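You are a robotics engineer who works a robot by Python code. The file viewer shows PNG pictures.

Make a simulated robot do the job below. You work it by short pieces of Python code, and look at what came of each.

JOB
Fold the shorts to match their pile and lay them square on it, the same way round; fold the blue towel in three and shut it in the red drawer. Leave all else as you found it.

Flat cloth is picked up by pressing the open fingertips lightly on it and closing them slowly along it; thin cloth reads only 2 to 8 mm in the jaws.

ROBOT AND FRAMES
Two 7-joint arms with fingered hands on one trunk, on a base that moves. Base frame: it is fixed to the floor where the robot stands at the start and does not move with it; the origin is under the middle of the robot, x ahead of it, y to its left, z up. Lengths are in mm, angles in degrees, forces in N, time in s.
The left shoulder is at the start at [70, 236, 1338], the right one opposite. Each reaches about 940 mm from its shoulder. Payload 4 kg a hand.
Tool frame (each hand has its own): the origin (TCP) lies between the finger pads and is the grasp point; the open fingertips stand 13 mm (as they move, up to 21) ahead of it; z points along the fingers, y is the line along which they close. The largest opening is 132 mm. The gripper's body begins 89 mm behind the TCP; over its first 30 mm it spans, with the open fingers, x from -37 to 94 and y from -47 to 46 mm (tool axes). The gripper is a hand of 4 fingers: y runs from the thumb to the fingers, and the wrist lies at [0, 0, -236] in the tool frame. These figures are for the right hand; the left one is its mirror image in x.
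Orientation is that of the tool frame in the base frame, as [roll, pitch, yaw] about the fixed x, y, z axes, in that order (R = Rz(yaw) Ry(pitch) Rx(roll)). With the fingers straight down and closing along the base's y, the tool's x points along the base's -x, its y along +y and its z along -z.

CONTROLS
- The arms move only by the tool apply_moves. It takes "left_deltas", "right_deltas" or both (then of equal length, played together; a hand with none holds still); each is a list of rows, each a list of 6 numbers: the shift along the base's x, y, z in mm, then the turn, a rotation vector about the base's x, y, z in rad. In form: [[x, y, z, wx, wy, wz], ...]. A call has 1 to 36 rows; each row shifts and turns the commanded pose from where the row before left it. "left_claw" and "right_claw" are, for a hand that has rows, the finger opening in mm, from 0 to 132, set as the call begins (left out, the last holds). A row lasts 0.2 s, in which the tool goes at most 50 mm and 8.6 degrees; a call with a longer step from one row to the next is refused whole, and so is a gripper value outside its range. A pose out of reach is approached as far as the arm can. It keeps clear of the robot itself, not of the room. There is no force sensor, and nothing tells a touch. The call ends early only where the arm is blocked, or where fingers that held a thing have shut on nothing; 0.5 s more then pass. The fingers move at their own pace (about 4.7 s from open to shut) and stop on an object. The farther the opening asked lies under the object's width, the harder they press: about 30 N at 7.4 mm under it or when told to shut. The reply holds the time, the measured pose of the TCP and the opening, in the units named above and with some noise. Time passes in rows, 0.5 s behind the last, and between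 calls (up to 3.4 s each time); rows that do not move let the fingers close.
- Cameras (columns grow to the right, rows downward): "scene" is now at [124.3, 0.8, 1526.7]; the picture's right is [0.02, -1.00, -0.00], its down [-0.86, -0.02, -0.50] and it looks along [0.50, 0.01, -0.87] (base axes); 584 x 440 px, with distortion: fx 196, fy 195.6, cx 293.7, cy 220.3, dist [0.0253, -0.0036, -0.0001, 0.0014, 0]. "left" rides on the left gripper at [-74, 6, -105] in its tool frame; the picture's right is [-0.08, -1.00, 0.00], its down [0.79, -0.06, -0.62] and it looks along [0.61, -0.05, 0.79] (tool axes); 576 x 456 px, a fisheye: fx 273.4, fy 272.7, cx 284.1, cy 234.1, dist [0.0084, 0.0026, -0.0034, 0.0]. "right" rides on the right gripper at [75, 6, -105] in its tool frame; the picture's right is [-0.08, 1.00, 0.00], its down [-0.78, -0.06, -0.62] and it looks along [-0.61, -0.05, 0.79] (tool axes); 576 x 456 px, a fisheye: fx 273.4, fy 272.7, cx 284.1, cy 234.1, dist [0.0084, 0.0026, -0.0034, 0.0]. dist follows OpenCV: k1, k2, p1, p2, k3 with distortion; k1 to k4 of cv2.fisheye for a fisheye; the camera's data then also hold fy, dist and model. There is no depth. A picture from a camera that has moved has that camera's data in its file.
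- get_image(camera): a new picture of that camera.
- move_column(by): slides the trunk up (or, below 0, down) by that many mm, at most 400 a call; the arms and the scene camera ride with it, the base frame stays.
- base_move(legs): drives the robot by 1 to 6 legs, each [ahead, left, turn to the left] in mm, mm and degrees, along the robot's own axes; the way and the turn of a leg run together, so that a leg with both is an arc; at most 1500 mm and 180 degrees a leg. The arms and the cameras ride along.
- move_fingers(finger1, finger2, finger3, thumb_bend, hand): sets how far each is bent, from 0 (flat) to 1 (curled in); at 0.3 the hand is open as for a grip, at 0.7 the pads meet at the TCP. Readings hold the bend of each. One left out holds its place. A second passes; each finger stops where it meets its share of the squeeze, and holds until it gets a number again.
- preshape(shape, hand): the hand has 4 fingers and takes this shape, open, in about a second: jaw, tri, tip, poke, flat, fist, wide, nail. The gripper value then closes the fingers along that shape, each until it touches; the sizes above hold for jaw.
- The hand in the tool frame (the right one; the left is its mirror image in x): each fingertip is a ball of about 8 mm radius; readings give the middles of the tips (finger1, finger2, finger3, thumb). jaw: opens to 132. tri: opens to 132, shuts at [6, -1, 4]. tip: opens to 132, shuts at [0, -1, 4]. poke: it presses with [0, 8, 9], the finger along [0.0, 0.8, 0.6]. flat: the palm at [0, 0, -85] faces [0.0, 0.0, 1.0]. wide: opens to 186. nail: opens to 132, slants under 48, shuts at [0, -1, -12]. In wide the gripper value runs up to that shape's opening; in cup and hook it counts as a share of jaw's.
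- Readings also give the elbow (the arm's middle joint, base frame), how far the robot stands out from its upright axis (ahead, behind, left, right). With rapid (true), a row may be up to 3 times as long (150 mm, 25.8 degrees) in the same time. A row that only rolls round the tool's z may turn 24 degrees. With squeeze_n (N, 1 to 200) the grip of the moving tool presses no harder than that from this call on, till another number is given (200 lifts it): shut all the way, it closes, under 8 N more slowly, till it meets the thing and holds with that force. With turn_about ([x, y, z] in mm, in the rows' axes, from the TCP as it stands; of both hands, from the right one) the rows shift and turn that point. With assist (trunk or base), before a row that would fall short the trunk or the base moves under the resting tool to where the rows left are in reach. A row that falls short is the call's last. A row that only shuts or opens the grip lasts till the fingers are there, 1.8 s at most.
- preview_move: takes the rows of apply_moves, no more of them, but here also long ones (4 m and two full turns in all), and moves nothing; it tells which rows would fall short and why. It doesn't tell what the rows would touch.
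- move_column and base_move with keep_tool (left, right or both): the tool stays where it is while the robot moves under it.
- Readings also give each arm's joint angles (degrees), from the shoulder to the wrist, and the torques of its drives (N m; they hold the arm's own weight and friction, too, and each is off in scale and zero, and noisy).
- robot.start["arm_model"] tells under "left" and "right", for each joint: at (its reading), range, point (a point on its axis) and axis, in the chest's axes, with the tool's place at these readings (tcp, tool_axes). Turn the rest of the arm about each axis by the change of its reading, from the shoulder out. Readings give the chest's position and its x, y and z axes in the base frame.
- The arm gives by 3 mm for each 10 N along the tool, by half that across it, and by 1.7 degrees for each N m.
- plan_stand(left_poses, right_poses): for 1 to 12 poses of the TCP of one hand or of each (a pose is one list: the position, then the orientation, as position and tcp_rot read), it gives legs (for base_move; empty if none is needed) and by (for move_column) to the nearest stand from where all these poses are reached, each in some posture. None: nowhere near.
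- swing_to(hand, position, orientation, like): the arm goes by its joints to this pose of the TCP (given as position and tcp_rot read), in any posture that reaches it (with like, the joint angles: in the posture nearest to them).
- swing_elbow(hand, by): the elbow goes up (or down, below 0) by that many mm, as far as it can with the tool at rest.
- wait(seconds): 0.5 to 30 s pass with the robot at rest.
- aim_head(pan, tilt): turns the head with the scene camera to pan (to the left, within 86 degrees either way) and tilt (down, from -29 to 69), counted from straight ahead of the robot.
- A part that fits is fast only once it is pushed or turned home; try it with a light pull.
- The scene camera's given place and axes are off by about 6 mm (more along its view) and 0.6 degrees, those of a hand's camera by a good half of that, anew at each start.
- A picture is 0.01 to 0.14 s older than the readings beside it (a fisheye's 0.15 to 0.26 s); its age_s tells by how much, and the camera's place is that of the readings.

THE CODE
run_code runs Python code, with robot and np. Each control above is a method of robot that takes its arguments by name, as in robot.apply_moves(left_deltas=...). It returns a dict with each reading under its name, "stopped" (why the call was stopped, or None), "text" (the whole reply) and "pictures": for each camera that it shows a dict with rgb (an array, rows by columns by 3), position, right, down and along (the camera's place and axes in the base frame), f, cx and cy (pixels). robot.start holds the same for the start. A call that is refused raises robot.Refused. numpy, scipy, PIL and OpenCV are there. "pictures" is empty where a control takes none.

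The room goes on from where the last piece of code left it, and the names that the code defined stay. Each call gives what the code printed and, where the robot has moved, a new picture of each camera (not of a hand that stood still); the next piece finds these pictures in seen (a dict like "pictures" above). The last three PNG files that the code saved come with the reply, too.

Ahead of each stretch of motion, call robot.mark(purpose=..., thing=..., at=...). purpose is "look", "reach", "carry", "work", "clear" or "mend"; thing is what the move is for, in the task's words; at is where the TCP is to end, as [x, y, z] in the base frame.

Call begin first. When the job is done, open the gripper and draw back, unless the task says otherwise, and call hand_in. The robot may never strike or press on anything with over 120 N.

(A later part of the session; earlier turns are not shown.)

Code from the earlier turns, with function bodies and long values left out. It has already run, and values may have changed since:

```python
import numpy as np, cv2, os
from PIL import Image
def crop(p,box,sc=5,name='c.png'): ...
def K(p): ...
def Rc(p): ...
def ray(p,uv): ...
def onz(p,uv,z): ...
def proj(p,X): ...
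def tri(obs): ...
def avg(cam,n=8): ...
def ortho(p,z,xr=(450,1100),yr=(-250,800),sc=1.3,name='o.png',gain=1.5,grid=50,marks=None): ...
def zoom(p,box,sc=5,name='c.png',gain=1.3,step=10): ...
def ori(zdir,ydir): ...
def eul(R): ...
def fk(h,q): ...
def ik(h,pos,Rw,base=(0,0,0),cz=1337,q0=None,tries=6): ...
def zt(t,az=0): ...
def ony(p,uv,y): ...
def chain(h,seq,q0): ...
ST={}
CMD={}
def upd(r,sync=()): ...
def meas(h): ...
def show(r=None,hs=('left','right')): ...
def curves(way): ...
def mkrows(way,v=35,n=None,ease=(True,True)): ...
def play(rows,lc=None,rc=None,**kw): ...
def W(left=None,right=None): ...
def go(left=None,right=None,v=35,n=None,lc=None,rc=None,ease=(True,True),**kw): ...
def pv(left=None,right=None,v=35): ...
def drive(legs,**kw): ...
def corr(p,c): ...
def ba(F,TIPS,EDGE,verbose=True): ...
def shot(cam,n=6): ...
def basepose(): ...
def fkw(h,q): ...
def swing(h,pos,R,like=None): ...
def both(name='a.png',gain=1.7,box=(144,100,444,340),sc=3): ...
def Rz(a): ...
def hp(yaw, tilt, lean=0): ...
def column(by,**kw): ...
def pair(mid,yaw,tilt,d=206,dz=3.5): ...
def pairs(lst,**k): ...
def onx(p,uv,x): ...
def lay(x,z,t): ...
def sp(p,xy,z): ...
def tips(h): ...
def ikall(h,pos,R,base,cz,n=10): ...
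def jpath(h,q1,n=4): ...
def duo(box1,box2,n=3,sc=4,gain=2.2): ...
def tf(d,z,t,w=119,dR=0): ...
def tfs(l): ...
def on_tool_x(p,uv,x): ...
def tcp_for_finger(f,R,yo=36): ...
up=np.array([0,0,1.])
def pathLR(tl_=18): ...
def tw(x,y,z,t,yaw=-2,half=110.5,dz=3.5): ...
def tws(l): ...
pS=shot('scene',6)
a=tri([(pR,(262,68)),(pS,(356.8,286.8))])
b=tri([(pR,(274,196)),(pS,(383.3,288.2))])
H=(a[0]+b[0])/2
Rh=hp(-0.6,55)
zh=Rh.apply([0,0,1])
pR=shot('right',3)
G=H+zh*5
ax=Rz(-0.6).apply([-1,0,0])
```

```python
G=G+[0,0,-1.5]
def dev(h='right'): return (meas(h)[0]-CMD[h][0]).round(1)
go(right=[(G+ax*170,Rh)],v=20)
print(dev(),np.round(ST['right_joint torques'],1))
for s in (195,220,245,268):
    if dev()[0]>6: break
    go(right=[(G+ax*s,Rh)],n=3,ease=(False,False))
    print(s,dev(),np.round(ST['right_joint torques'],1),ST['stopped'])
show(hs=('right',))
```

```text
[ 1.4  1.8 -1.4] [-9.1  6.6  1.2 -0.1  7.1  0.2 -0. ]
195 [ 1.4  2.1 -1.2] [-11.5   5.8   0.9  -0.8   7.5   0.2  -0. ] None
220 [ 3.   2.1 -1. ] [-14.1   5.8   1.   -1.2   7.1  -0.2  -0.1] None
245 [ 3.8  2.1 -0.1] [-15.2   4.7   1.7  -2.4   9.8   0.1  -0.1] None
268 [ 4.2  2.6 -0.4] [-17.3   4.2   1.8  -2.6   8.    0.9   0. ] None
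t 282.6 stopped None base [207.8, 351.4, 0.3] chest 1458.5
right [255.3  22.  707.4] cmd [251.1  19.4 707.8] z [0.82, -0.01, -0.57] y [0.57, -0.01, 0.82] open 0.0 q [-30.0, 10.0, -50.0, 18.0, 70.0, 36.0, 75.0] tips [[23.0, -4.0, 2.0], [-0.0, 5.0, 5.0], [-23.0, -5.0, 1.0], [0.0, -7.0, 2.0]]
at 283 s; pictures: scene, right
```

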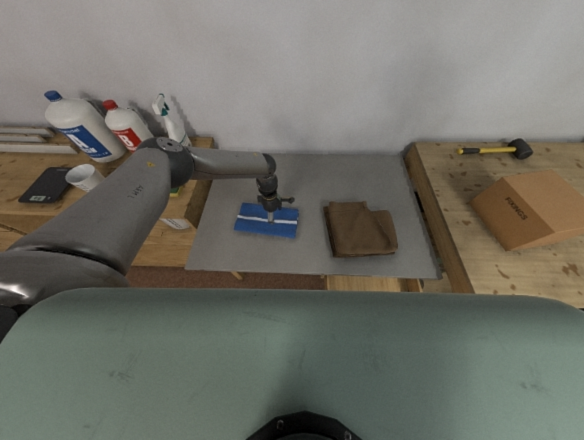

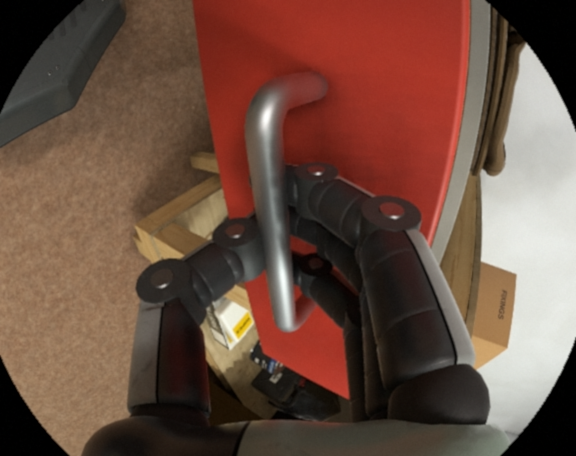

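```python
robot.mark(purpose='clear',thing='red drawer handle',at=[235,35,800])
p0=meas('right')[0]
P1=[(p0-zh*45,Rh),(np.array([228,35,805]),hp(0,45)),(np.array([370,90,880]),hp(0,22))]
P2=[(np.array([520,270,905]),hp(-4,10)),(np.array([690,385,885]),hp(-7,3)),(np.array([745,402,850]),hp(-7,3))]
pv(right=P1+P2)
go(right=[(p0-zh*2,Rh)],n=4,rc=44)
show(hs=('right',))
```

```text
24 rows: right hand would fall short: row 22 (row 22: the arm would meet the robot's body; short by 21.0 mm and 0.0 degrees; the last pose is in reach with the trunk moved by -450.0 mm; with assist the robot looks for a place from which the rows are in reach)
right fingertips at the last pose, as now bent (base frame): [[743.0, 427.0, 849.0], [751.0, 403.0, 846.0], [738.0, 381.0, 849.0], [739.0, 404.0, 848.0]]
t 285.3 stopped None base [207.9, 351.4, 0.3] chest 1458.2
right [253.8  24.1 709.7] cmd [253.7  22.  708.5] z [0.82, -0.01, -0.57] y [0.57, -0.01, 0.82] open 45.2 q [-32.0, 14.0, -52.0, 26.0, 69.0, 32.0, 72.0] tips [[24.0, 30.0, 4.0], [0.0, 32.0, 5.0], [-23.0, 31.0, 5.0], [0.0, -32.0, 5.0]]
at 285 s; pictures: scene, right
```

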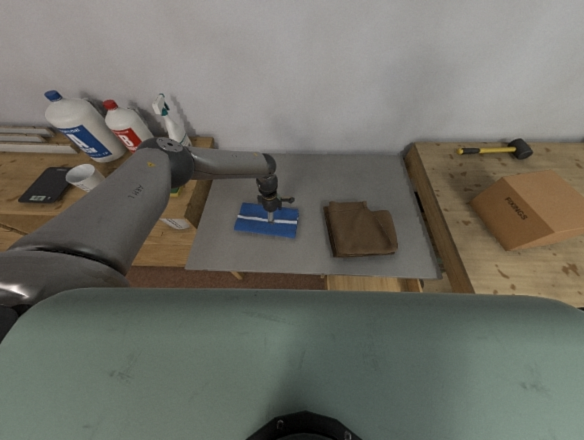

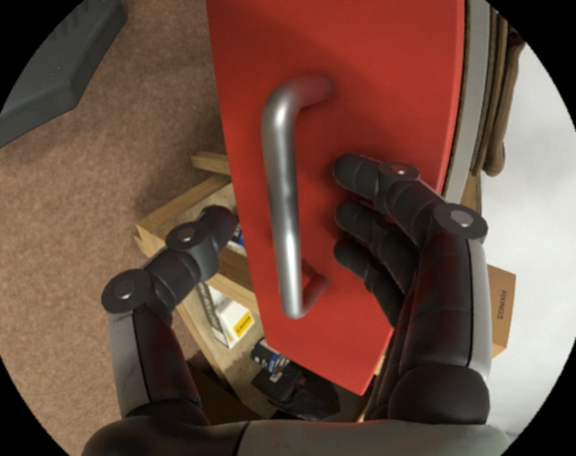

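```python
P1=[(p0-zh*48,Rh),(np.array([225,35,815]),hp(0,45)),(np.array([300,55,870]),hp(0,30)),(np.array([400,90,890]),hp(0,15))]
pv(right=P1)
go(right=P1,v=32,rc=70)
show(hs=('right',))
pR=shot('right',4)
Image.fromarray(np.clip(pR['rgb']*1.5,0,255).astype(np.uint8)).resize((1152,912),Image.BICUBIC).save('a.png')
```

```text
11 rows: every row is in reach
right fingertips at the last pose, as now bent (base frame): [[431.0, 114.0, 894.0], [433.0, 91.0, 894.0], [432.0, 68.0, 894.0], [371.0, 91.0, 879.0]]
t 288.2 stopped None base [207.9, 351.4, 0.3] chest 1457.3
right [400.7  91.3 891.3] cmd [400.  90. 890.] z [0.26, -0.0, -0.97] y [0.97, 0.0, 0.26] open 69.7 q [-26.0, 67.0, -55.0, 132.0, 16.0, -59.0, 63.0] tips [[24.0, 44.0, 5.0], [0.0, 43.0, 6.0], [-24.0, 43.0, 5.0], [1.0, -44.0, 4.0]]
at 288 s; pictures: scene, right, a.png
```

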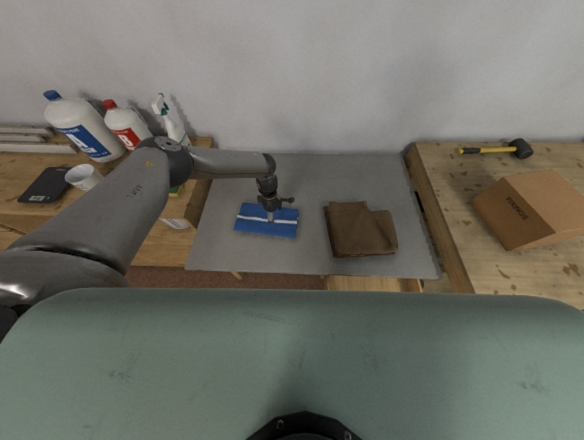

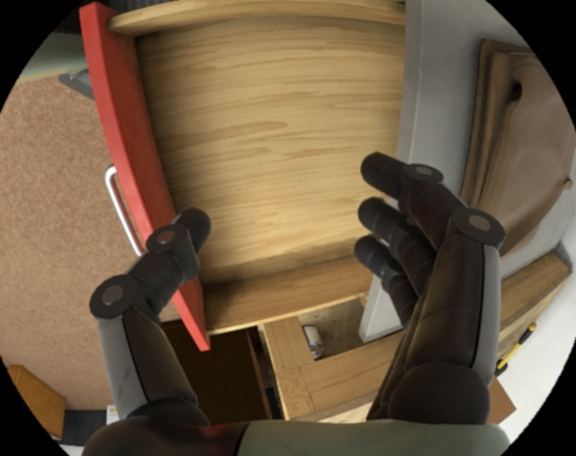

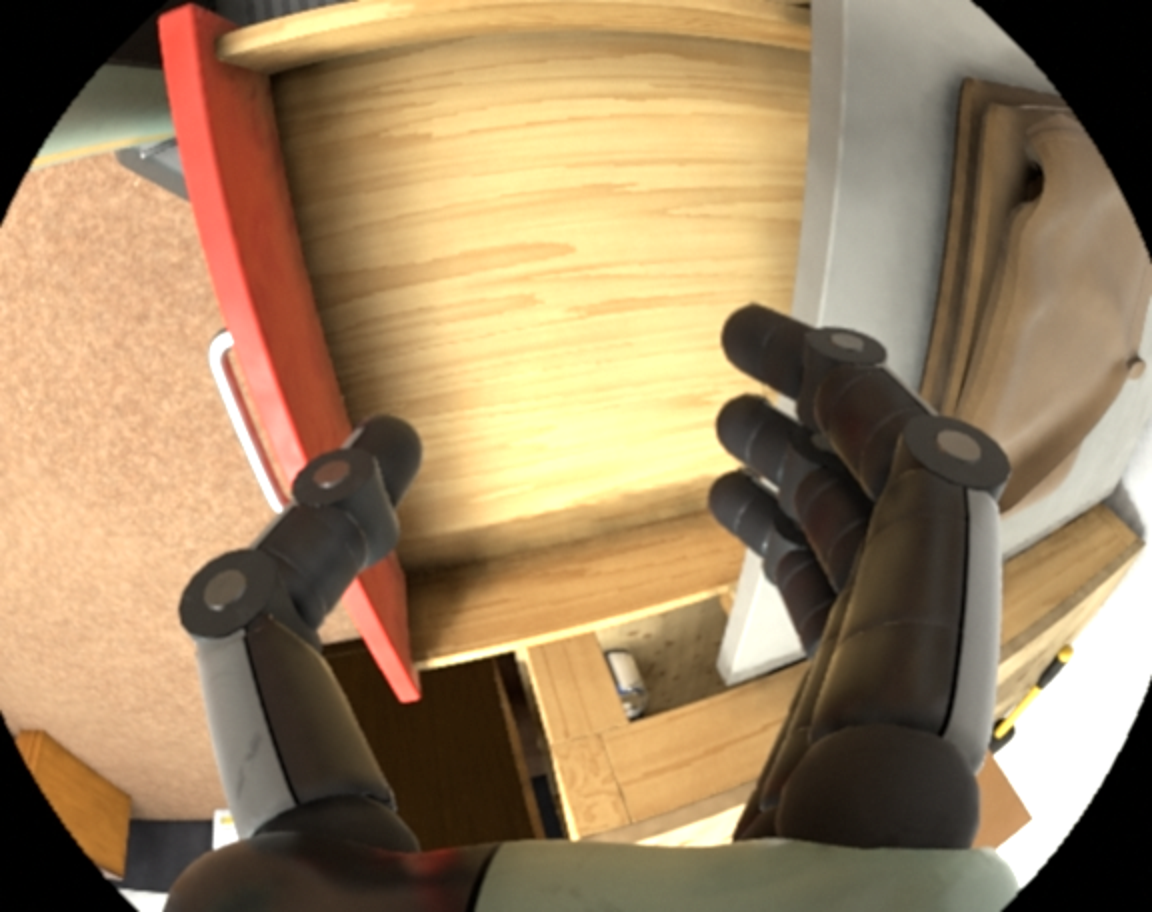

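```python
pD=pR
print('panel top',onz(pD,[(80,10),(96,3),(201,350),(210,349)],769).round().tolist())
def onx(p,uv,x):
    d=ray(p,uv);o=np.array(p['position'],float);return o+d*((x-o[0])/d[:,0])[:,None]
for z in (645,655,665): print(z,'floor corners',onz(pD,[(136,38),(202,286),(165,170),(400,26),(352,256)],z).round().tolist())
print('side top',onz(pD,[(108,26),(110,17),(207,332),(208,335),(365,292)],755).round().tolist())
print('table edge',onz(pD,[(420,50),(412,150)],798).round().tolist(),onz(pD,[(405,50),(397,150)],773).round().tolist())
pS=shot('scene',6);pL=shot('left',4)
ortho(pL,812,xr=(660,960),yr=(320,700),sc=2.4,name='b.png',gain=1.5)
ortho(pS,810,xr=(660,960),yr=(320,700),sc=2.4,name='o.png',gain=1.5)
```

```text
panel top [[288.0, 236.0, 769.0], [302.0, 237.0, 769.0], [285.0, -195.0, 769.0], [299.0, -197.0, 769.0]]
645 floor corners [[301.0, 215.0, 645.0], [297.0, -184.0, 645.0], [301.0, 40.0, 645.0], [644.0, 212.0, 645.0], [587.0, -198.0, 645.0]]
655 floor corners [[303.0, 214.0, 655.0], [300.0, -174.0, 655.0], [303.0, 43.0, 655.0], [636.0, 211.0, 655.0], [581.0, -187.0, 655.0]]
665 floor corners [[306.0, 212.0, 665.0], [302.0, -164.0, 665.0], [306.0, 47.0, 665.0], [629.0, 210.0, 665.0], [575.0, -177.0, 665.0]]
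side top [[304.0, 217.0, 755.0], [307.0, 224.0, 755.0], [303.0, -171.0, 755.0], [302.0, -179.0, 755.0], [555.0, -172.0, 755.0]]
table edge [[549.0, 174.0, 798.0], [550.0, 79.0, 798.0]] [[552.0, 172.0, 773.0], [552.0, 70.0, 773.0]]
at 288 s; pictures: b.png, o.png
```

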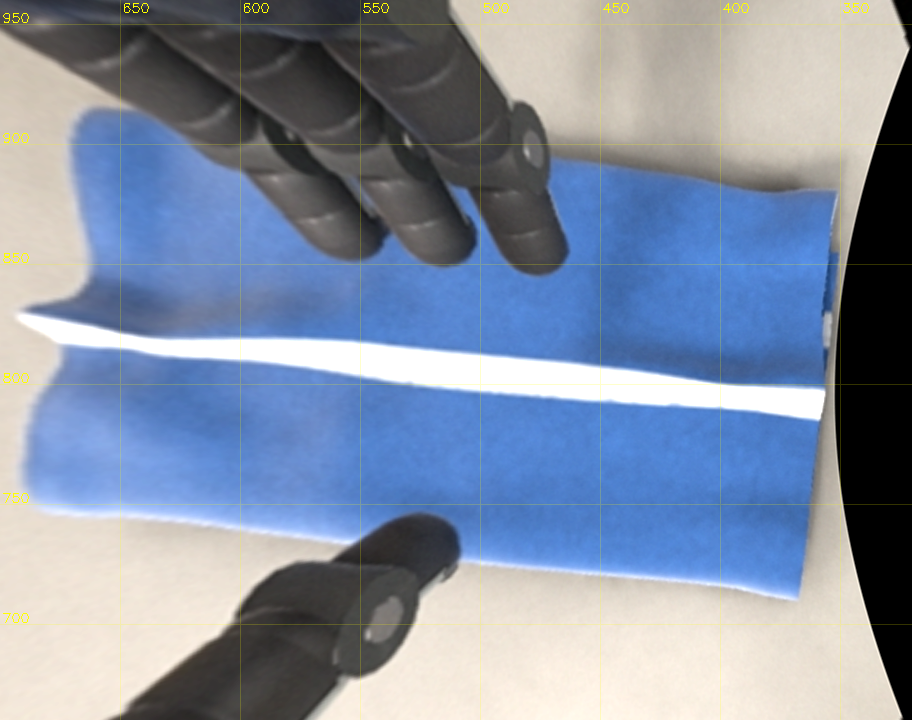

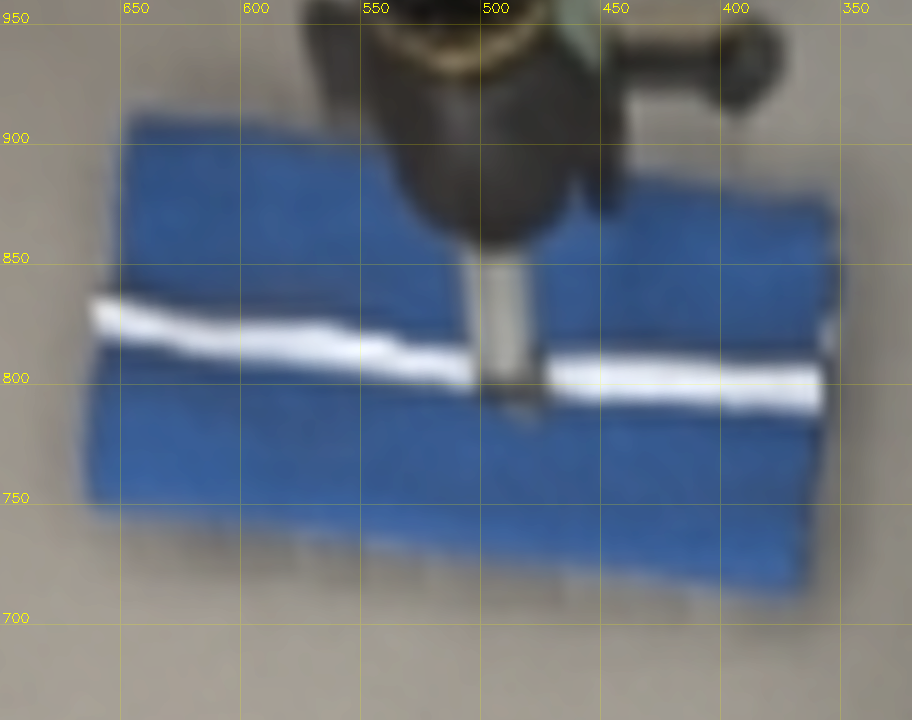

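```python
yawP=-7
uP=Rz(yawP).apply([1,0,0]);vP=Rz(yawP).apply([0,1,0])
nose=np.array([729,514,0.])
gL=nose+uP*31+vP*109+[0,0,815.];gR=nose+uP*31-vP*109+[0,0,812.]
RN=hp(yawP,4)
robot.mark(purpose='reach',thing='folded blue towel',at=gR.round().tolist())
drive([[45,110,-0.3]])
show()
Lp=[(np.array([815,590,890.]),hp(-6,3)),(gL+[15,-3,65],RN),(gL+up*35,RN)]
Rp=[(np.array([560,320,900.]),hp(-4,10)),(gR+[-25,-10,68],RN),(gR+up*35,RN)]
pv(Lp+[(gL,RN)],Rp+[(gR,RN)])
```

```text
t 290.1 stopped None base [253.7, 463.4, -0.2] chest 1457.3
left [841.7 574.1 891.1] cmd [841.7 574.1 891.1] z [0.04, 0.0, -1.0] y [1.0, -0.08, 0.03] open 59.0 q [78.0, 10.0, -123.0, 61.0, -53.0, 3.0, 141.0] tips [[-23.0, 38.0, 5.0], [0.0, 38.0, 5.0], [23.0, 38.0, 7.0], [-0.0, -38.0, 4.0]]
right [445.2 200.8 890.6] cmd [445.2 200.8 890.6] z [0.26, -0.0, -0.97] y [0.97, -0.0, 0.26] open 69.7 q [-26.0, 67.0, -55.0, 132.0, 16.0, -59.0, 63.0] tips [[24.0, 44.0, 5.0], [0.0, 43.0, 6.0], [-24.0, 43.0, 5.0], [1.0, -44.0, 4.0]]
14 rows: every row is in reach
left fingertips at the last pose, as now bent (base frame): [[809.0, 591.0, 813.0], [812.0, 613.0, 813.0], [815.0, 636.0, 812.0], [736.0, 623.0, 810.0]]
right fingertips at the last pose, as now bent (base frame): [[792.0, 419.0, 810.0], [789.0, 397.0, 810.0], [786.0, 374.0, 810.0], [703.0, 407.0, 805.0]]
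at 290 s; pictures: scene, right, left
```

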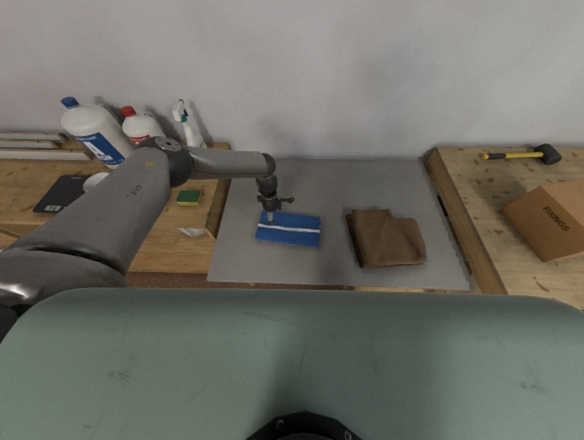

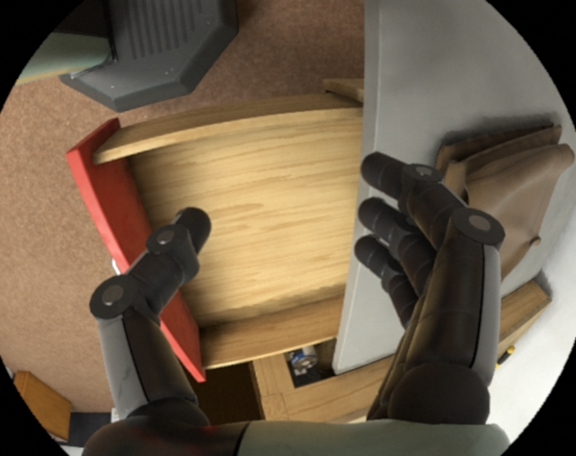

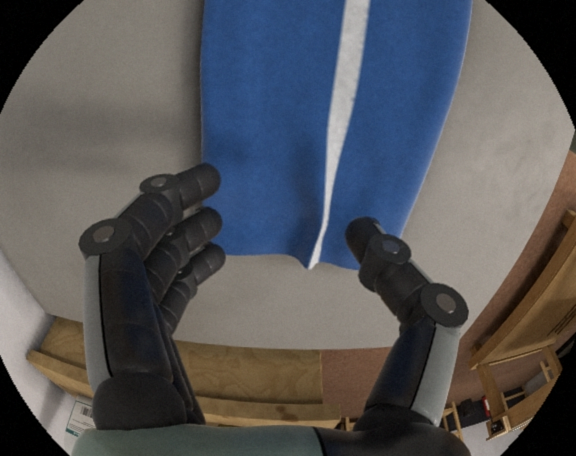

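```python
gL=nose+uP*24+vP*109+[0,0,815.];gR=nose+uP*24-vP*109+[0,0,812.]
Lp=[(np.array([815,595,890.]),hp(-6,3)),(gL+[12,-3,65],RN),(gL+up*35,RN)]
Rp=[(np.array([560,320,900.]),hp(-4,10)),(gR+[-25,-10,68],RN),(gR+up*35,RN)]
go(Lp,Rp,v=34,lc=68,rc=68)
show()
pR=shot('right',3);pL=shot('left',3)
Image.fromarray(np.hstack([np.clip(p['rgb']*1.5,0,255).astype(np.uint8) for p in (pL,pR)])).resize((1728,684),Image.BICUBIC).save('a.png')
```

```text
t 293.7 stopped None base [253.5, 463.2, -0.3] chest 1457.0
left [767.1 618.7 850.1] cmd [766.1 619.3 850. ] z [0.07, -0.01, -1.0] y [0.99, -0.12, 0.07] open 66.5 q [74.0, 23.0, -122.0, 79.0, -48.0, -12.0, 140.0] tips [[-23.0, 41.0, 5.0], [0.0, 41.0, 4.0], [23.0, 40.0, 6.0], [-0.0, -44.0, 4.0]]
right [739.  403.2 846.5] cmd [739.5 402.9 847. ] z [0.07, -0.01, -1.0] y [0.99, -0.13, 0.07] open 68.6 q [11.0, 1.0, -23.0, 79.0, -38.0, -85.0, 68.0] tips [[22.0, 42.0, 5.0], [-0.0, 42.0, 5.0], [-23.0, 41.0, 4.0], [1.0, -44.0, 4.0]]
at 294 s; pictures: scene, right, left, a.png
```

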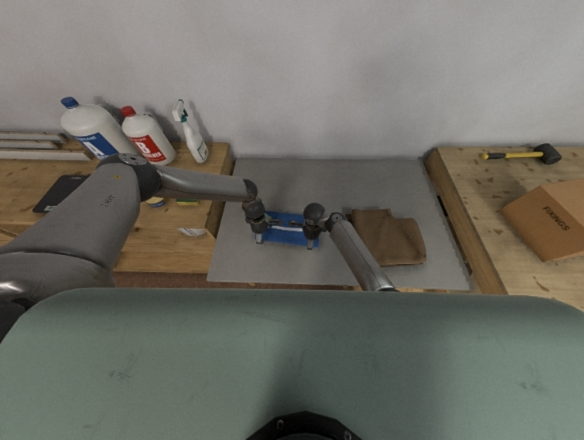

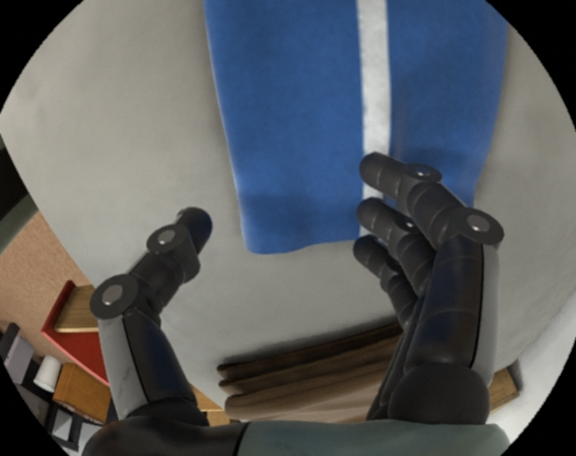

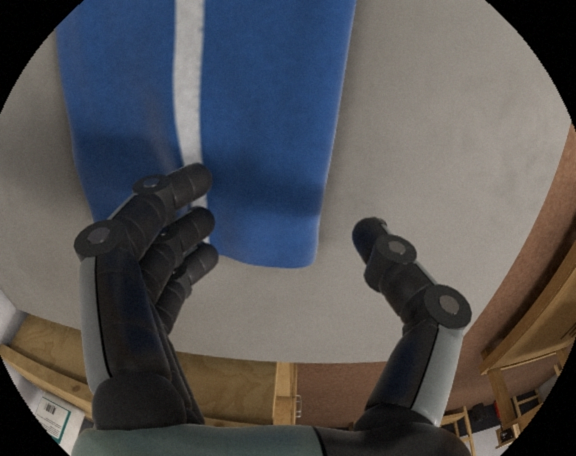

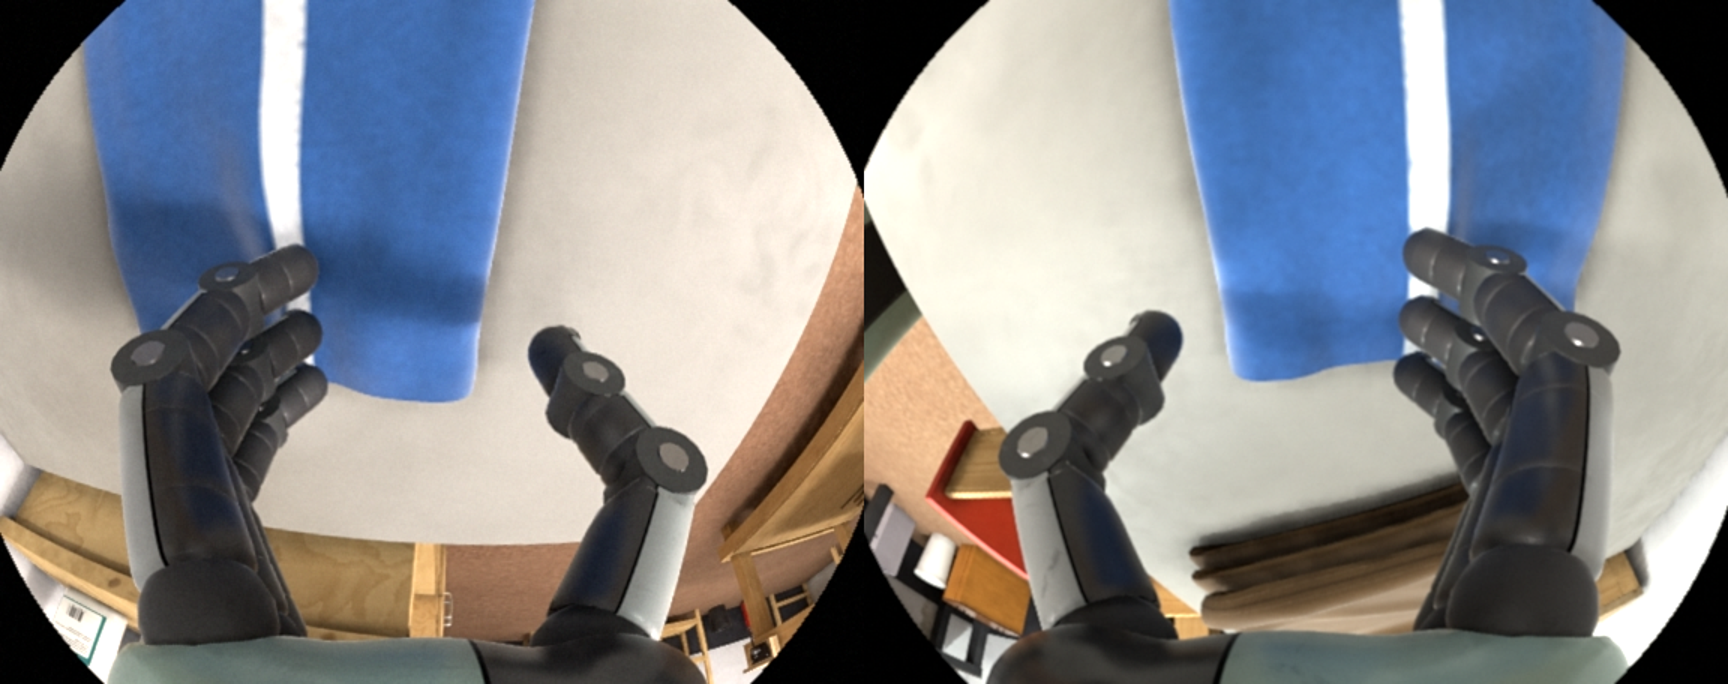

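```python
print('nose R',onz(pR,[(246,248),(238,200),(228,140),(214,60)],810).round().tolist())
print('nose L',onz(pL,[(315,262),(320,205),(331,140),(344,60)],810).round().tolist())
print('side R',onz(pR,[(258,253),(350,240)],818).round().tolist(),'side L',onz(pL,[(300,267),(225,257)],818).round().tolist())
b1=(253.5,463,0);b2=(70,21,0)
for h,i in(('left',0),('right',1)):
    seq=[(tw(755,511,830,4,-7)[i],b1),(tw(770,505,950,12,-4)[i],b1),(tw(700,475,990,18,0)[i],b1),(tw(650,463,990,20,0)[i],b1),
         (tw(467,21,990,20,0)[i],b2),(tw(480,21,790,20,0)[i],b2),(tw(400,21,690,12,0)[i],b2)]
    chain(h,[(p.round(),R,b,1458) for (p,R),b in seq],ST[h+'_joint angles'])
```

```text
nose R [[709.0, 365.0, 810.0], [714.0, 402.0, 810.0], [719.0, 439.0, 810.0], [723.0, 481.0, 810.0]]
nose L [[750.0, 674.0, 810.0], [748.0, 627.0, 810.0], [743.0, 586.0, 810.0], [737.0, 544.0, 810.0]]
side R [[717.0, 366.0, 818.0], [776.0, 362.0, 818.0]] side L [[760.0, 672.0, 818.0], [811.0, 663.0, 818.0]]
left [768. 621. 832.] 0.0 [  71.   21. -122.   75.  -45.  -11.  138.] [ 636.  801. 1335.]
left [778. 615. 952.] 0.0 [  81.   31. -116.   98.  -55.  -22.  150.] [ 633.  853. 1398.]
left [700. 586. 992.] 0.0 [ 66.  34. -94. 116. -79. -43. 169.] [ 604.  869. 1333.]
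left [650. 574. 992.] 20.0 [ 56.  37. -89. 123. -81. -52. 169.] [ 573.  883. 1294.]
left [467. 132. 992.] 19.9 [ 56.  37. -89. 123. -81. -52. 169.] [ 389.  441. 1294.]
left [480. 132. 792.] 0.0 [  54.   26. -117.   92.  -31.  -50.  140.] [ 395.  387. 1256.]
left [400. 132. 692.] 0.0 [  43.   20. -121.   77.  -23.  -42.  137.] [ 362.  349. 1204.]
right [742. 401. 828.] 0.0 [ 13.   2. -25.  75. -36. -81.  67.] [ 432.  227. 1126.]
right [762. 395. 948.] 0.0 [  8.  -2. -17.  97. -40. -95.  61.] [ 407.  248. 1120.]
right [700. 364. 988.] 0.0 [ -5.   0. -14. 118. -43. -97.  57.] [ 327.  233. 1110.]
right [650. 352. 988.] 0.0 [-13.   7. -17. 126. -45. -95.  62.] [ 281.  195. 1114.]
right [467. -90. 988.] 0.0 [-12.   7. -17. 126. -45. -95.  62.] [  98. -246. 1114.]
right [480. -90. 788.] 0.0 [  1.  25. -51.  93.  -0. -62.  55.] [ 169. -338. 1134.]
right [400. -90. 688.] 0.0 [ -2.  20. -53.  77.  -1. -53.  57.] [ 152. -310. 1124.]
at 294 s; pictures: none, as the robot has not moved
```

```python
gL=np.array([770.5,621,815.]);gR=np.array([738,403,812.]);RN=hp(-7.5,4)
go(left=[(gL,RN)],right=[(gR,RN)],n=4)
show()
r=play({'left':np.zeros((14,6)),'right':np.zeros((14,6))},lc=0,rc=0,squeeze_n=30)
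robot.mark(purpose='carry',thing='folded blue towel',at=[400,-90,685])
go(left=[(gL+[2,0,40],hp(-7.5,6))],right=[(gR+[2,0,40],hp(-7.5,6))],n=4)
show()
pR=shot('right',3);pL=shot('left',3)
Image.fromarray(np.hstack([np.clip(p['rgb']*1.6,0,255).astype(np.uint8)[0:340,130:450] for p in (pL,pR)])).resize((1728,918),Image.BICUBIC).save('a.png')
```

```text
t 295.0 stopped None base [253.4, 463.2, -0.3] chest 1457.5
left [771.7 619.4 820.7] cmd [770.5 621.  815. ] z [0.09, -0.01, -1.0] y [0.99, -0.13, 0.09] open 65.8 q [70.0, 21.0, -122.0, 73.0, -44.0, -11.0, 136.0] tips [[-23.0, 41.0, 5.0], [0.0, 41.0, 4.0], [23.0, 40.0, 5.0], [-0.0, -44.0, 4.0]]
right [737.5 403.3 816.8] cmd [738. 403. 812.] z [0.08, -0.01, -1.0] y [0.99, -0.12, 0.08] open 68.6 q [13.0, 3.0, -29.0, 74.0, -34.0, -78.0, 68.0] tips [[22.0, 42.0, 5.0], [-1.0, 43.0, 5.0], [-23.0, 44.0, 4.0], [1.0, -44.0, 4.0]]
t 302.8 stopped None base [253.4, 463.2, -0.3] chest 1457.3
left [773.6 618.  855.2] cmd [772.5 621.  855. ] z [0.1, -0.02, -0.99] y [0.99, -0.13, 0.1] open 7.9 q [74.0, 24.0, -122.0, 81.0, -46.0, -13.0, 139.0] tips [[-23.0, 18.0, 4.0], [0.0, 27.0, 6.0], [23.0, 18.0, 3.0], [-0.0, 2.0, 1.0]]
right [739.5 403.7 851.8] cmd [740. 403. 852.] z [0.11, -0.01, -0.99] y [0.99, -0.13, 0.11] open 11.0 q [11.0, 2.0, -25.0, 82.0, -36.0, -84.0, 68.0] tips [[23.0, 21.0, 4.0], [-0.0, 27.0, 5.0], [-23.0, 21.0, 5.0], [0.0, 1.0, 1.0]]
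at 303 s; pictures: scene, right, left, a.png
```

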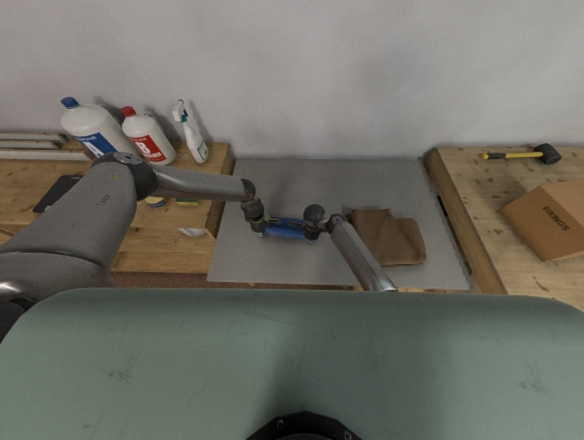

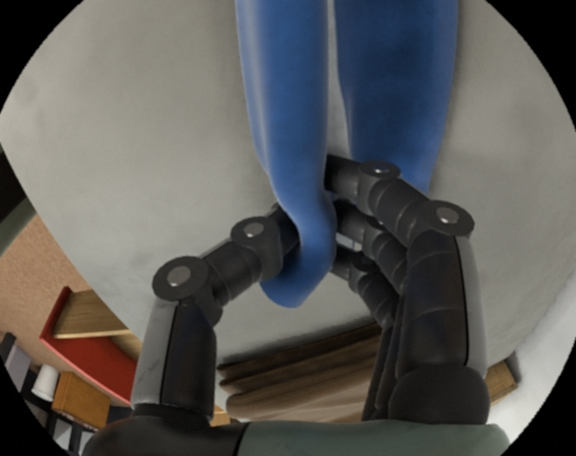

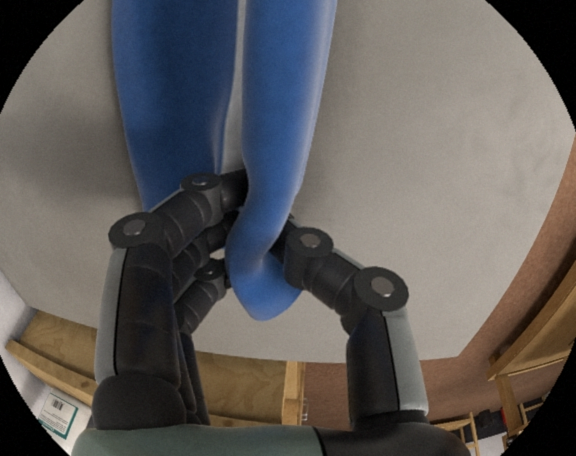

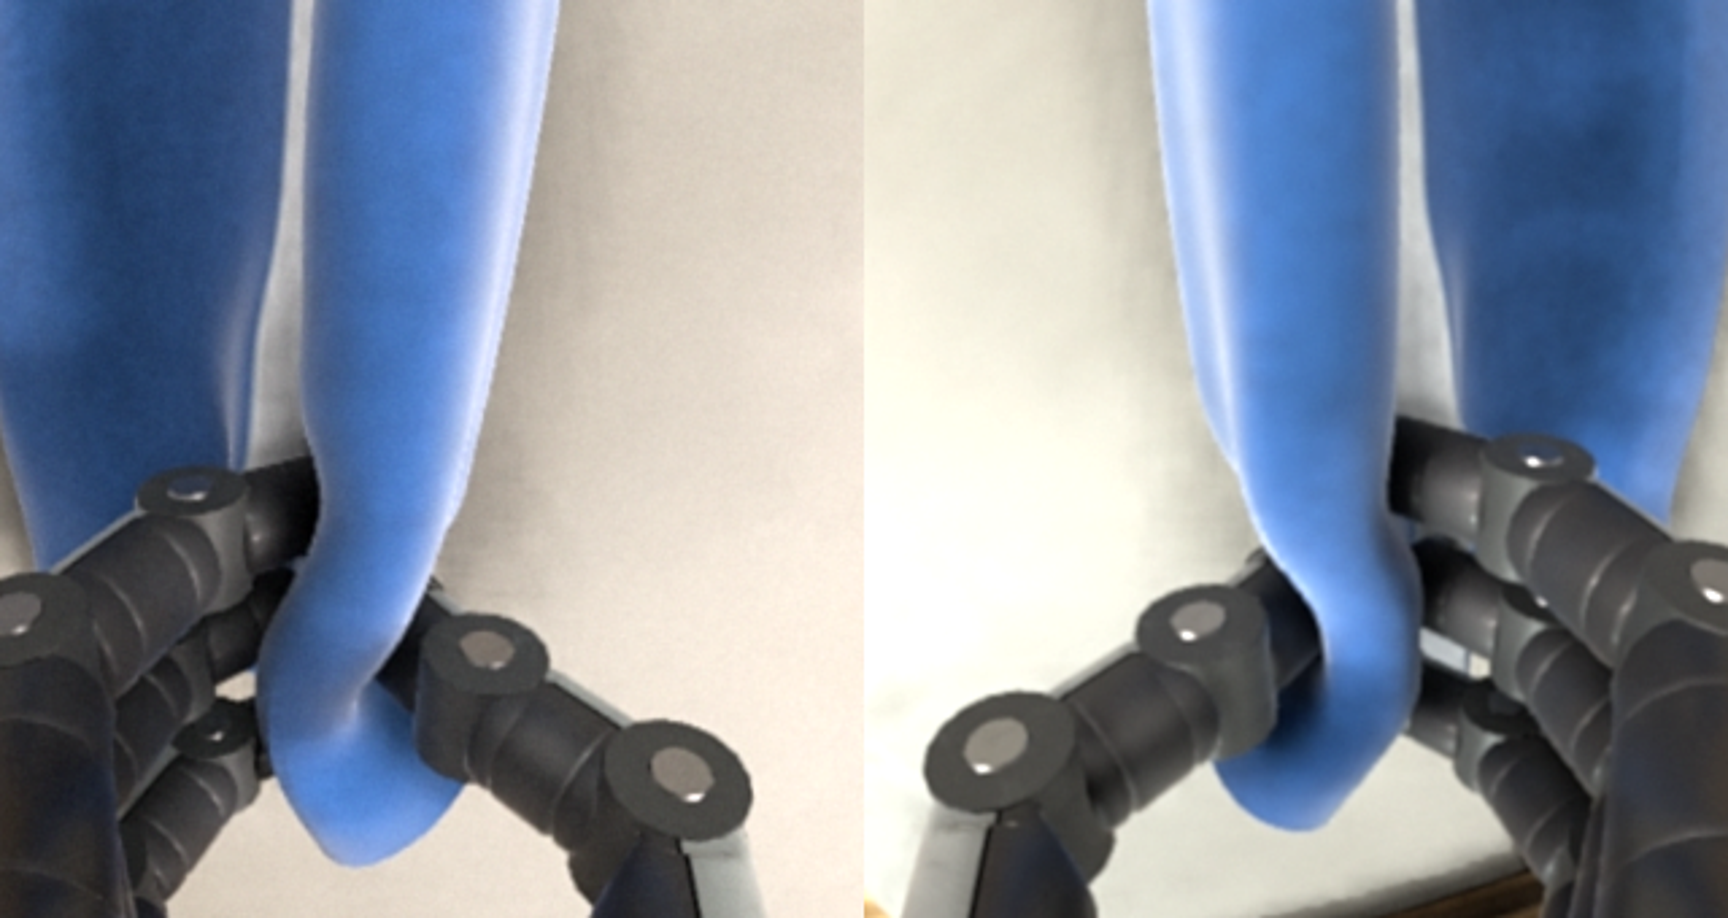

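```python
Lp,Rp=tws([(765,508,925,9,-6),(740,490,985,13,-2.5),(705,463,1005,15,-0.3)])
pv(Lp,Rp)
go(Lp,Rp,v=22)
show()
pR=shot('right',3);pL=shot('left',3);pS=shot('scene',4)
Image.fromarray(np.hstack([np.clip(p['rgb']*1.6,0,255).astype(np.uint8)[0:340,130:450] for p in (pL,pR)])).resize((1728,918),Image.BICUBIC).save('a.png')
zoom(pS,(240,190,360,290),sc=7,name='c.png',gain=1.6,step=10)
```

```text
7 rows: every row is in reach
left fingertips at the last pose, as now bent (base frame): [[724.0, 550.0, 1008.0], [733.0, 573.0, 1009.0], [725.0, 596.0, 1009.0], [709.0, 573.0, 1007.0]]
right fingertips at the last pose, as now bent (base frame): [[726.0, 375.0, 1005.0], [731.0, 352.0, 1005.0], [725.0, 329.0, 1005.0], [705.0, 352.0, 1002.0]]
t 305.3 stopped None base [253.5, 463.2, -0.3] chest 1456.4
left [ 707.5  571.5 1007.4] cmd [ 705.6  573.5 1006.8] z [0.26, -0.01, -0.97] y [0.97, -0.0, 0.26] open 8.0 q [78.0, 31.0, -103.0, 116.0, -75.0, -33.0, 173.0] tips [[-23.0, 18.0, 4.0], [0.0, 27.0, 6.0], [23.0, 18.0, 3.0], [0.0, 3.0, 1.0]]
right [ 703.4  354.6 1003.4] cmd [ 704.4  352.5 1003.2] z [0.26, -0.0, -0.97] y [0.97, -0.0, 0.26] open 10.8 q [-4.0, -9.0, -7.0, 118.0, -47.0, -104.0, 50.0] tips [[23.0, 22.0, 4.0], [-0.0, 27.0, 5.0], [-23.0, 21.0, 5.0], [0.0, 2.0, 1.0]]
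at 306 s; pictures: scene, right, left, a.png, c.png
```

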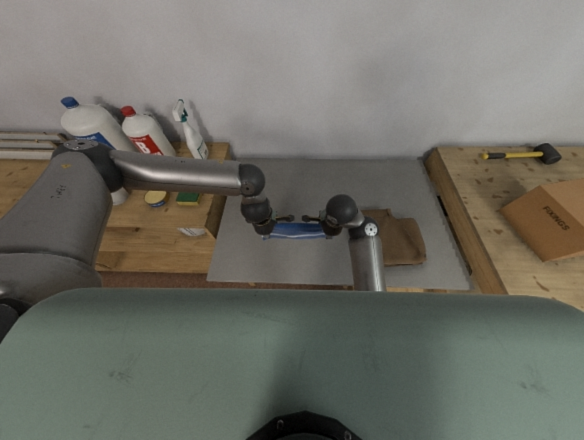

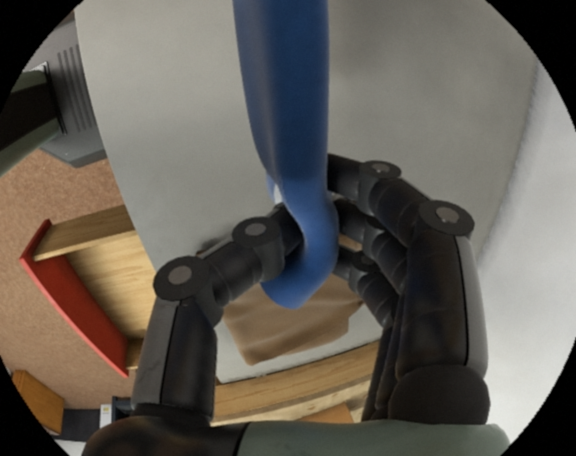

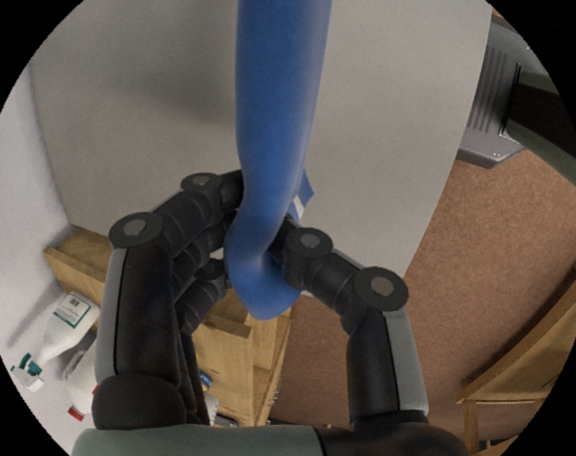

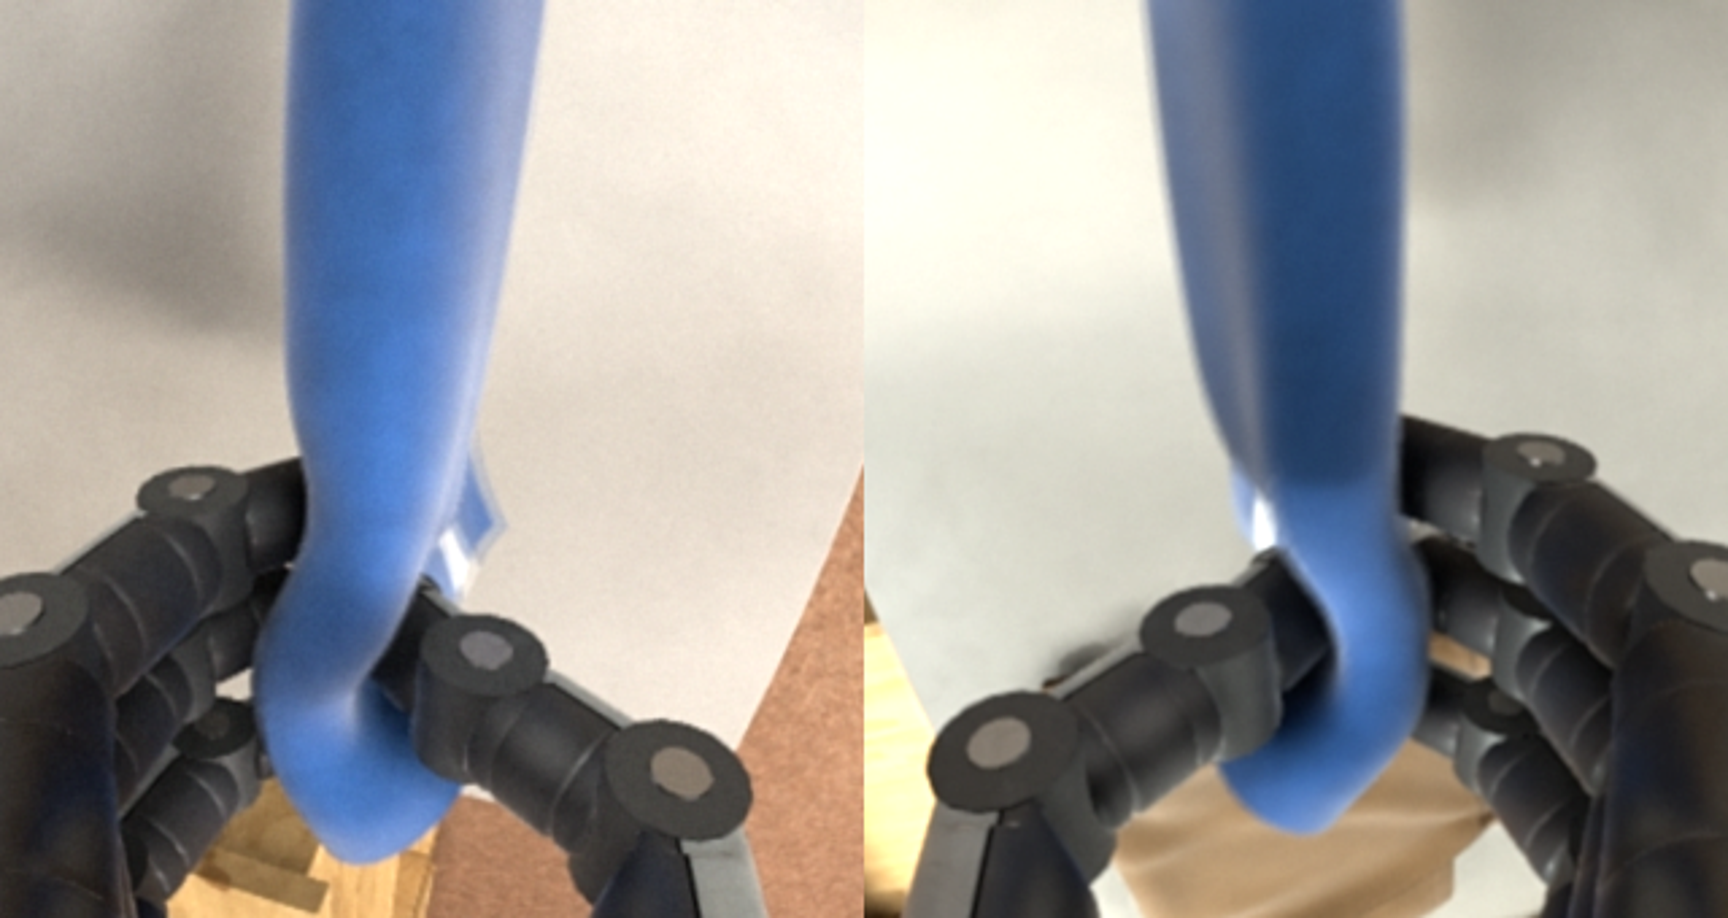

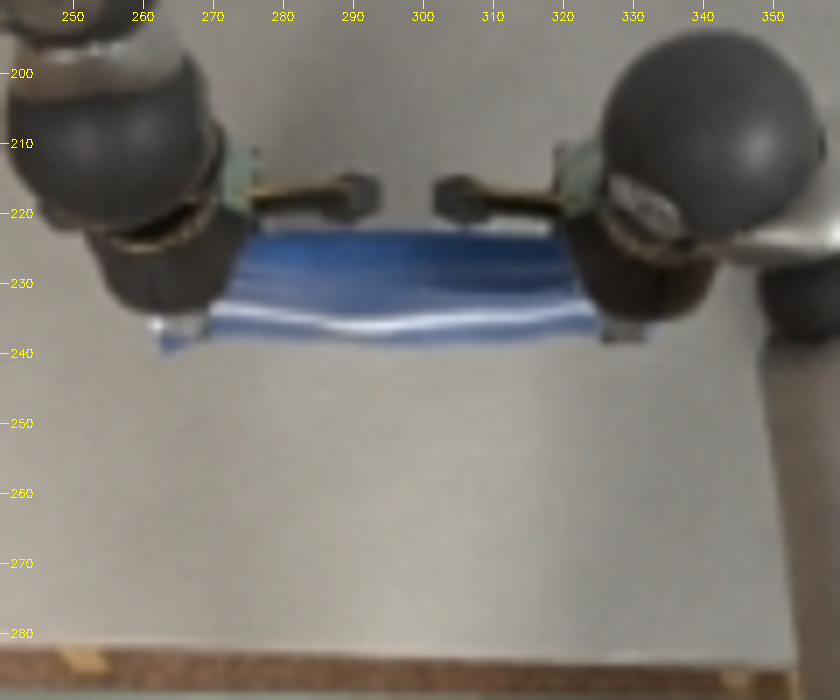

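```python
zoom(pL,(270,140,340,240),sc=9,name='a.png',gain=1.7,step=10)
zoom(pR,(240,140,310,240),sc=9,name='b.png',gain=1.7,step=10)
print(tri([(pL,(314,193)),(pS,(263,240))]))
for z in (900,915,930): print(z,onz(pL,[(314,193),(304,170),(303,208)],z).round().tolist(),onz(pR,[(267,180),(273,200)],z).round().tolist(),onz(pS,[(263,240),(272,238),(297,239.3),(322,238),(333,237)],z).round().tolist())
```

```text
(array([705.6, 604.7, 898. ]), [array([ 0.3, -0.2]), array([-0. , -0.1])])
900 [[706.0, 604.0, 900.0], [717.0, 584.0, 900.0], [713.0, 621.0, 900.0]] [[715.0, 328.0, 900.0], [718.0, 308.0, 900.0]] [[704.0, 604.0, 900.0], [714.0, 567.0, 900.0], [710.0, 462.0, 900.0], [718.0, 357.0, 900.0], [723.0, 310.0, 900.0]]
915 [[704.0, 596.0, 915.0], [714.0, 578.0, 915.0], [711.0, 612.0, 915.0]] [[713.0, 335.0, 915.0], [716.0, 316.0, 915.0]] [[698.0, 601.0, 915.0], [707.0, 565.0, 915.0], [703.0, 462.0, 915.0], [711.0, 359.0, 915.0], [716.0, 313.0, 915.0]]
930 [[703.0, 588.0, 930.0], [712.0, 571.0, 930.0], [709.0, 603.0, 930.0]] [[710.0, 343.0, 930.0], [713.0, 325.0, 930.0]] [[691.0, 598.0, 930.0], [701.0, 563.0, 930.0], [697.0, 462.0, 930.0], [704.0, 361.0, 930.0], [709.0, 316.0, 930.0]]
at 306 s; pictures: a.png, b.png
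```

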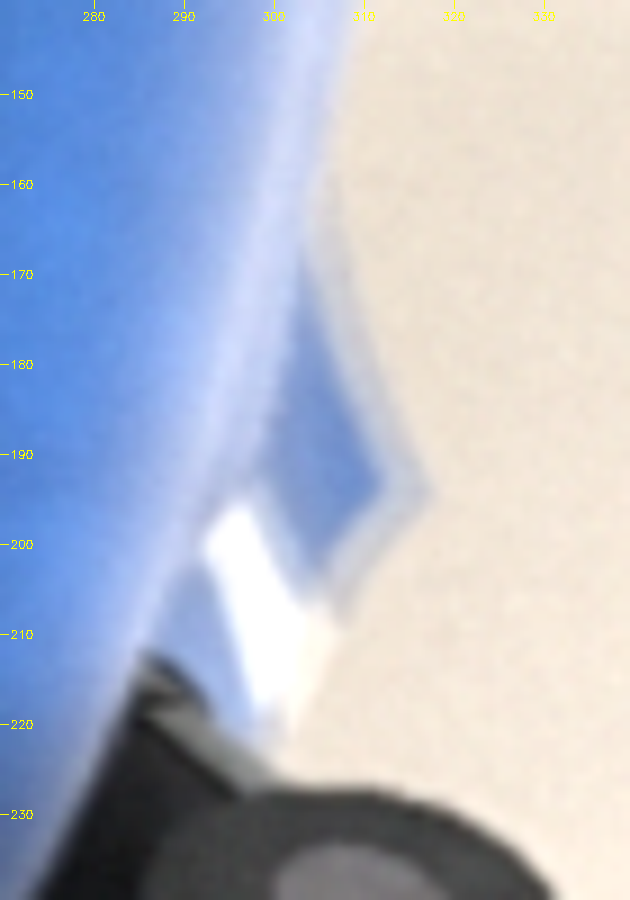

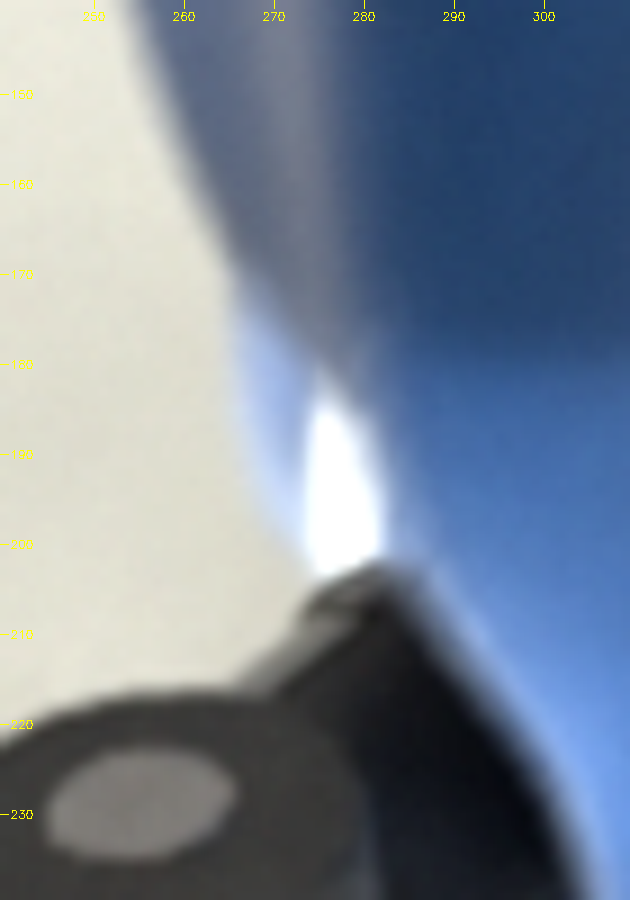

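```python
drive([[-219,-443,-0.2]])
show()
pR=shot('right',3);pL=shot('left',3);pS=shot('scene',4)
Image.fromarray(np.hstack([np.clip(p['rgb']*1.5,0,255).astype(np.uint8) for p in (pL,pR)])).resize((1728,684),Image.BICUBIC).save('a.png')
zoom(pS,(220,170,380,300),sc=6,name='c.png',gain=1.6,step=10)
```

```text
t 309.8 stopped None base [38.7, 17.0, -0.0] chest 1456.4
left [ 488.5  124.4 1007.6] cmd [ 488.5  124.4 1007.6] z [0.26, -0.0, -0.97] y [0.97, -0.0, 0.26] open 8.0 q [78.0, 31.0, -103.0, 116.0, -75.0, -33.0, 173.0] tips [[-23.0, 18.0, 4.0], [0.0, 27.0, 6.0], [23.0, 18.0, 3.0], [0.0, 3.0, 1.0]]
right [ 484.6  -92.6 1003.4] cmd [ 484.6  -92.6 1003.4] z [0.26, -0.0, -0.97] y [0.97, -0.01, 0.26] open 10.8 q [-4.0, -8.0, -7.0, 118.0, -47.0, -104.0, 50.0] tips [[23.0, 22.0, 4.0], [-0.0, 27.0, 5.0], [-23.0, 21.0, 5.0], [0.0, 2.0, 1.0]]
at 310 s; pictures: scene, right, left, a.png, c.png
```

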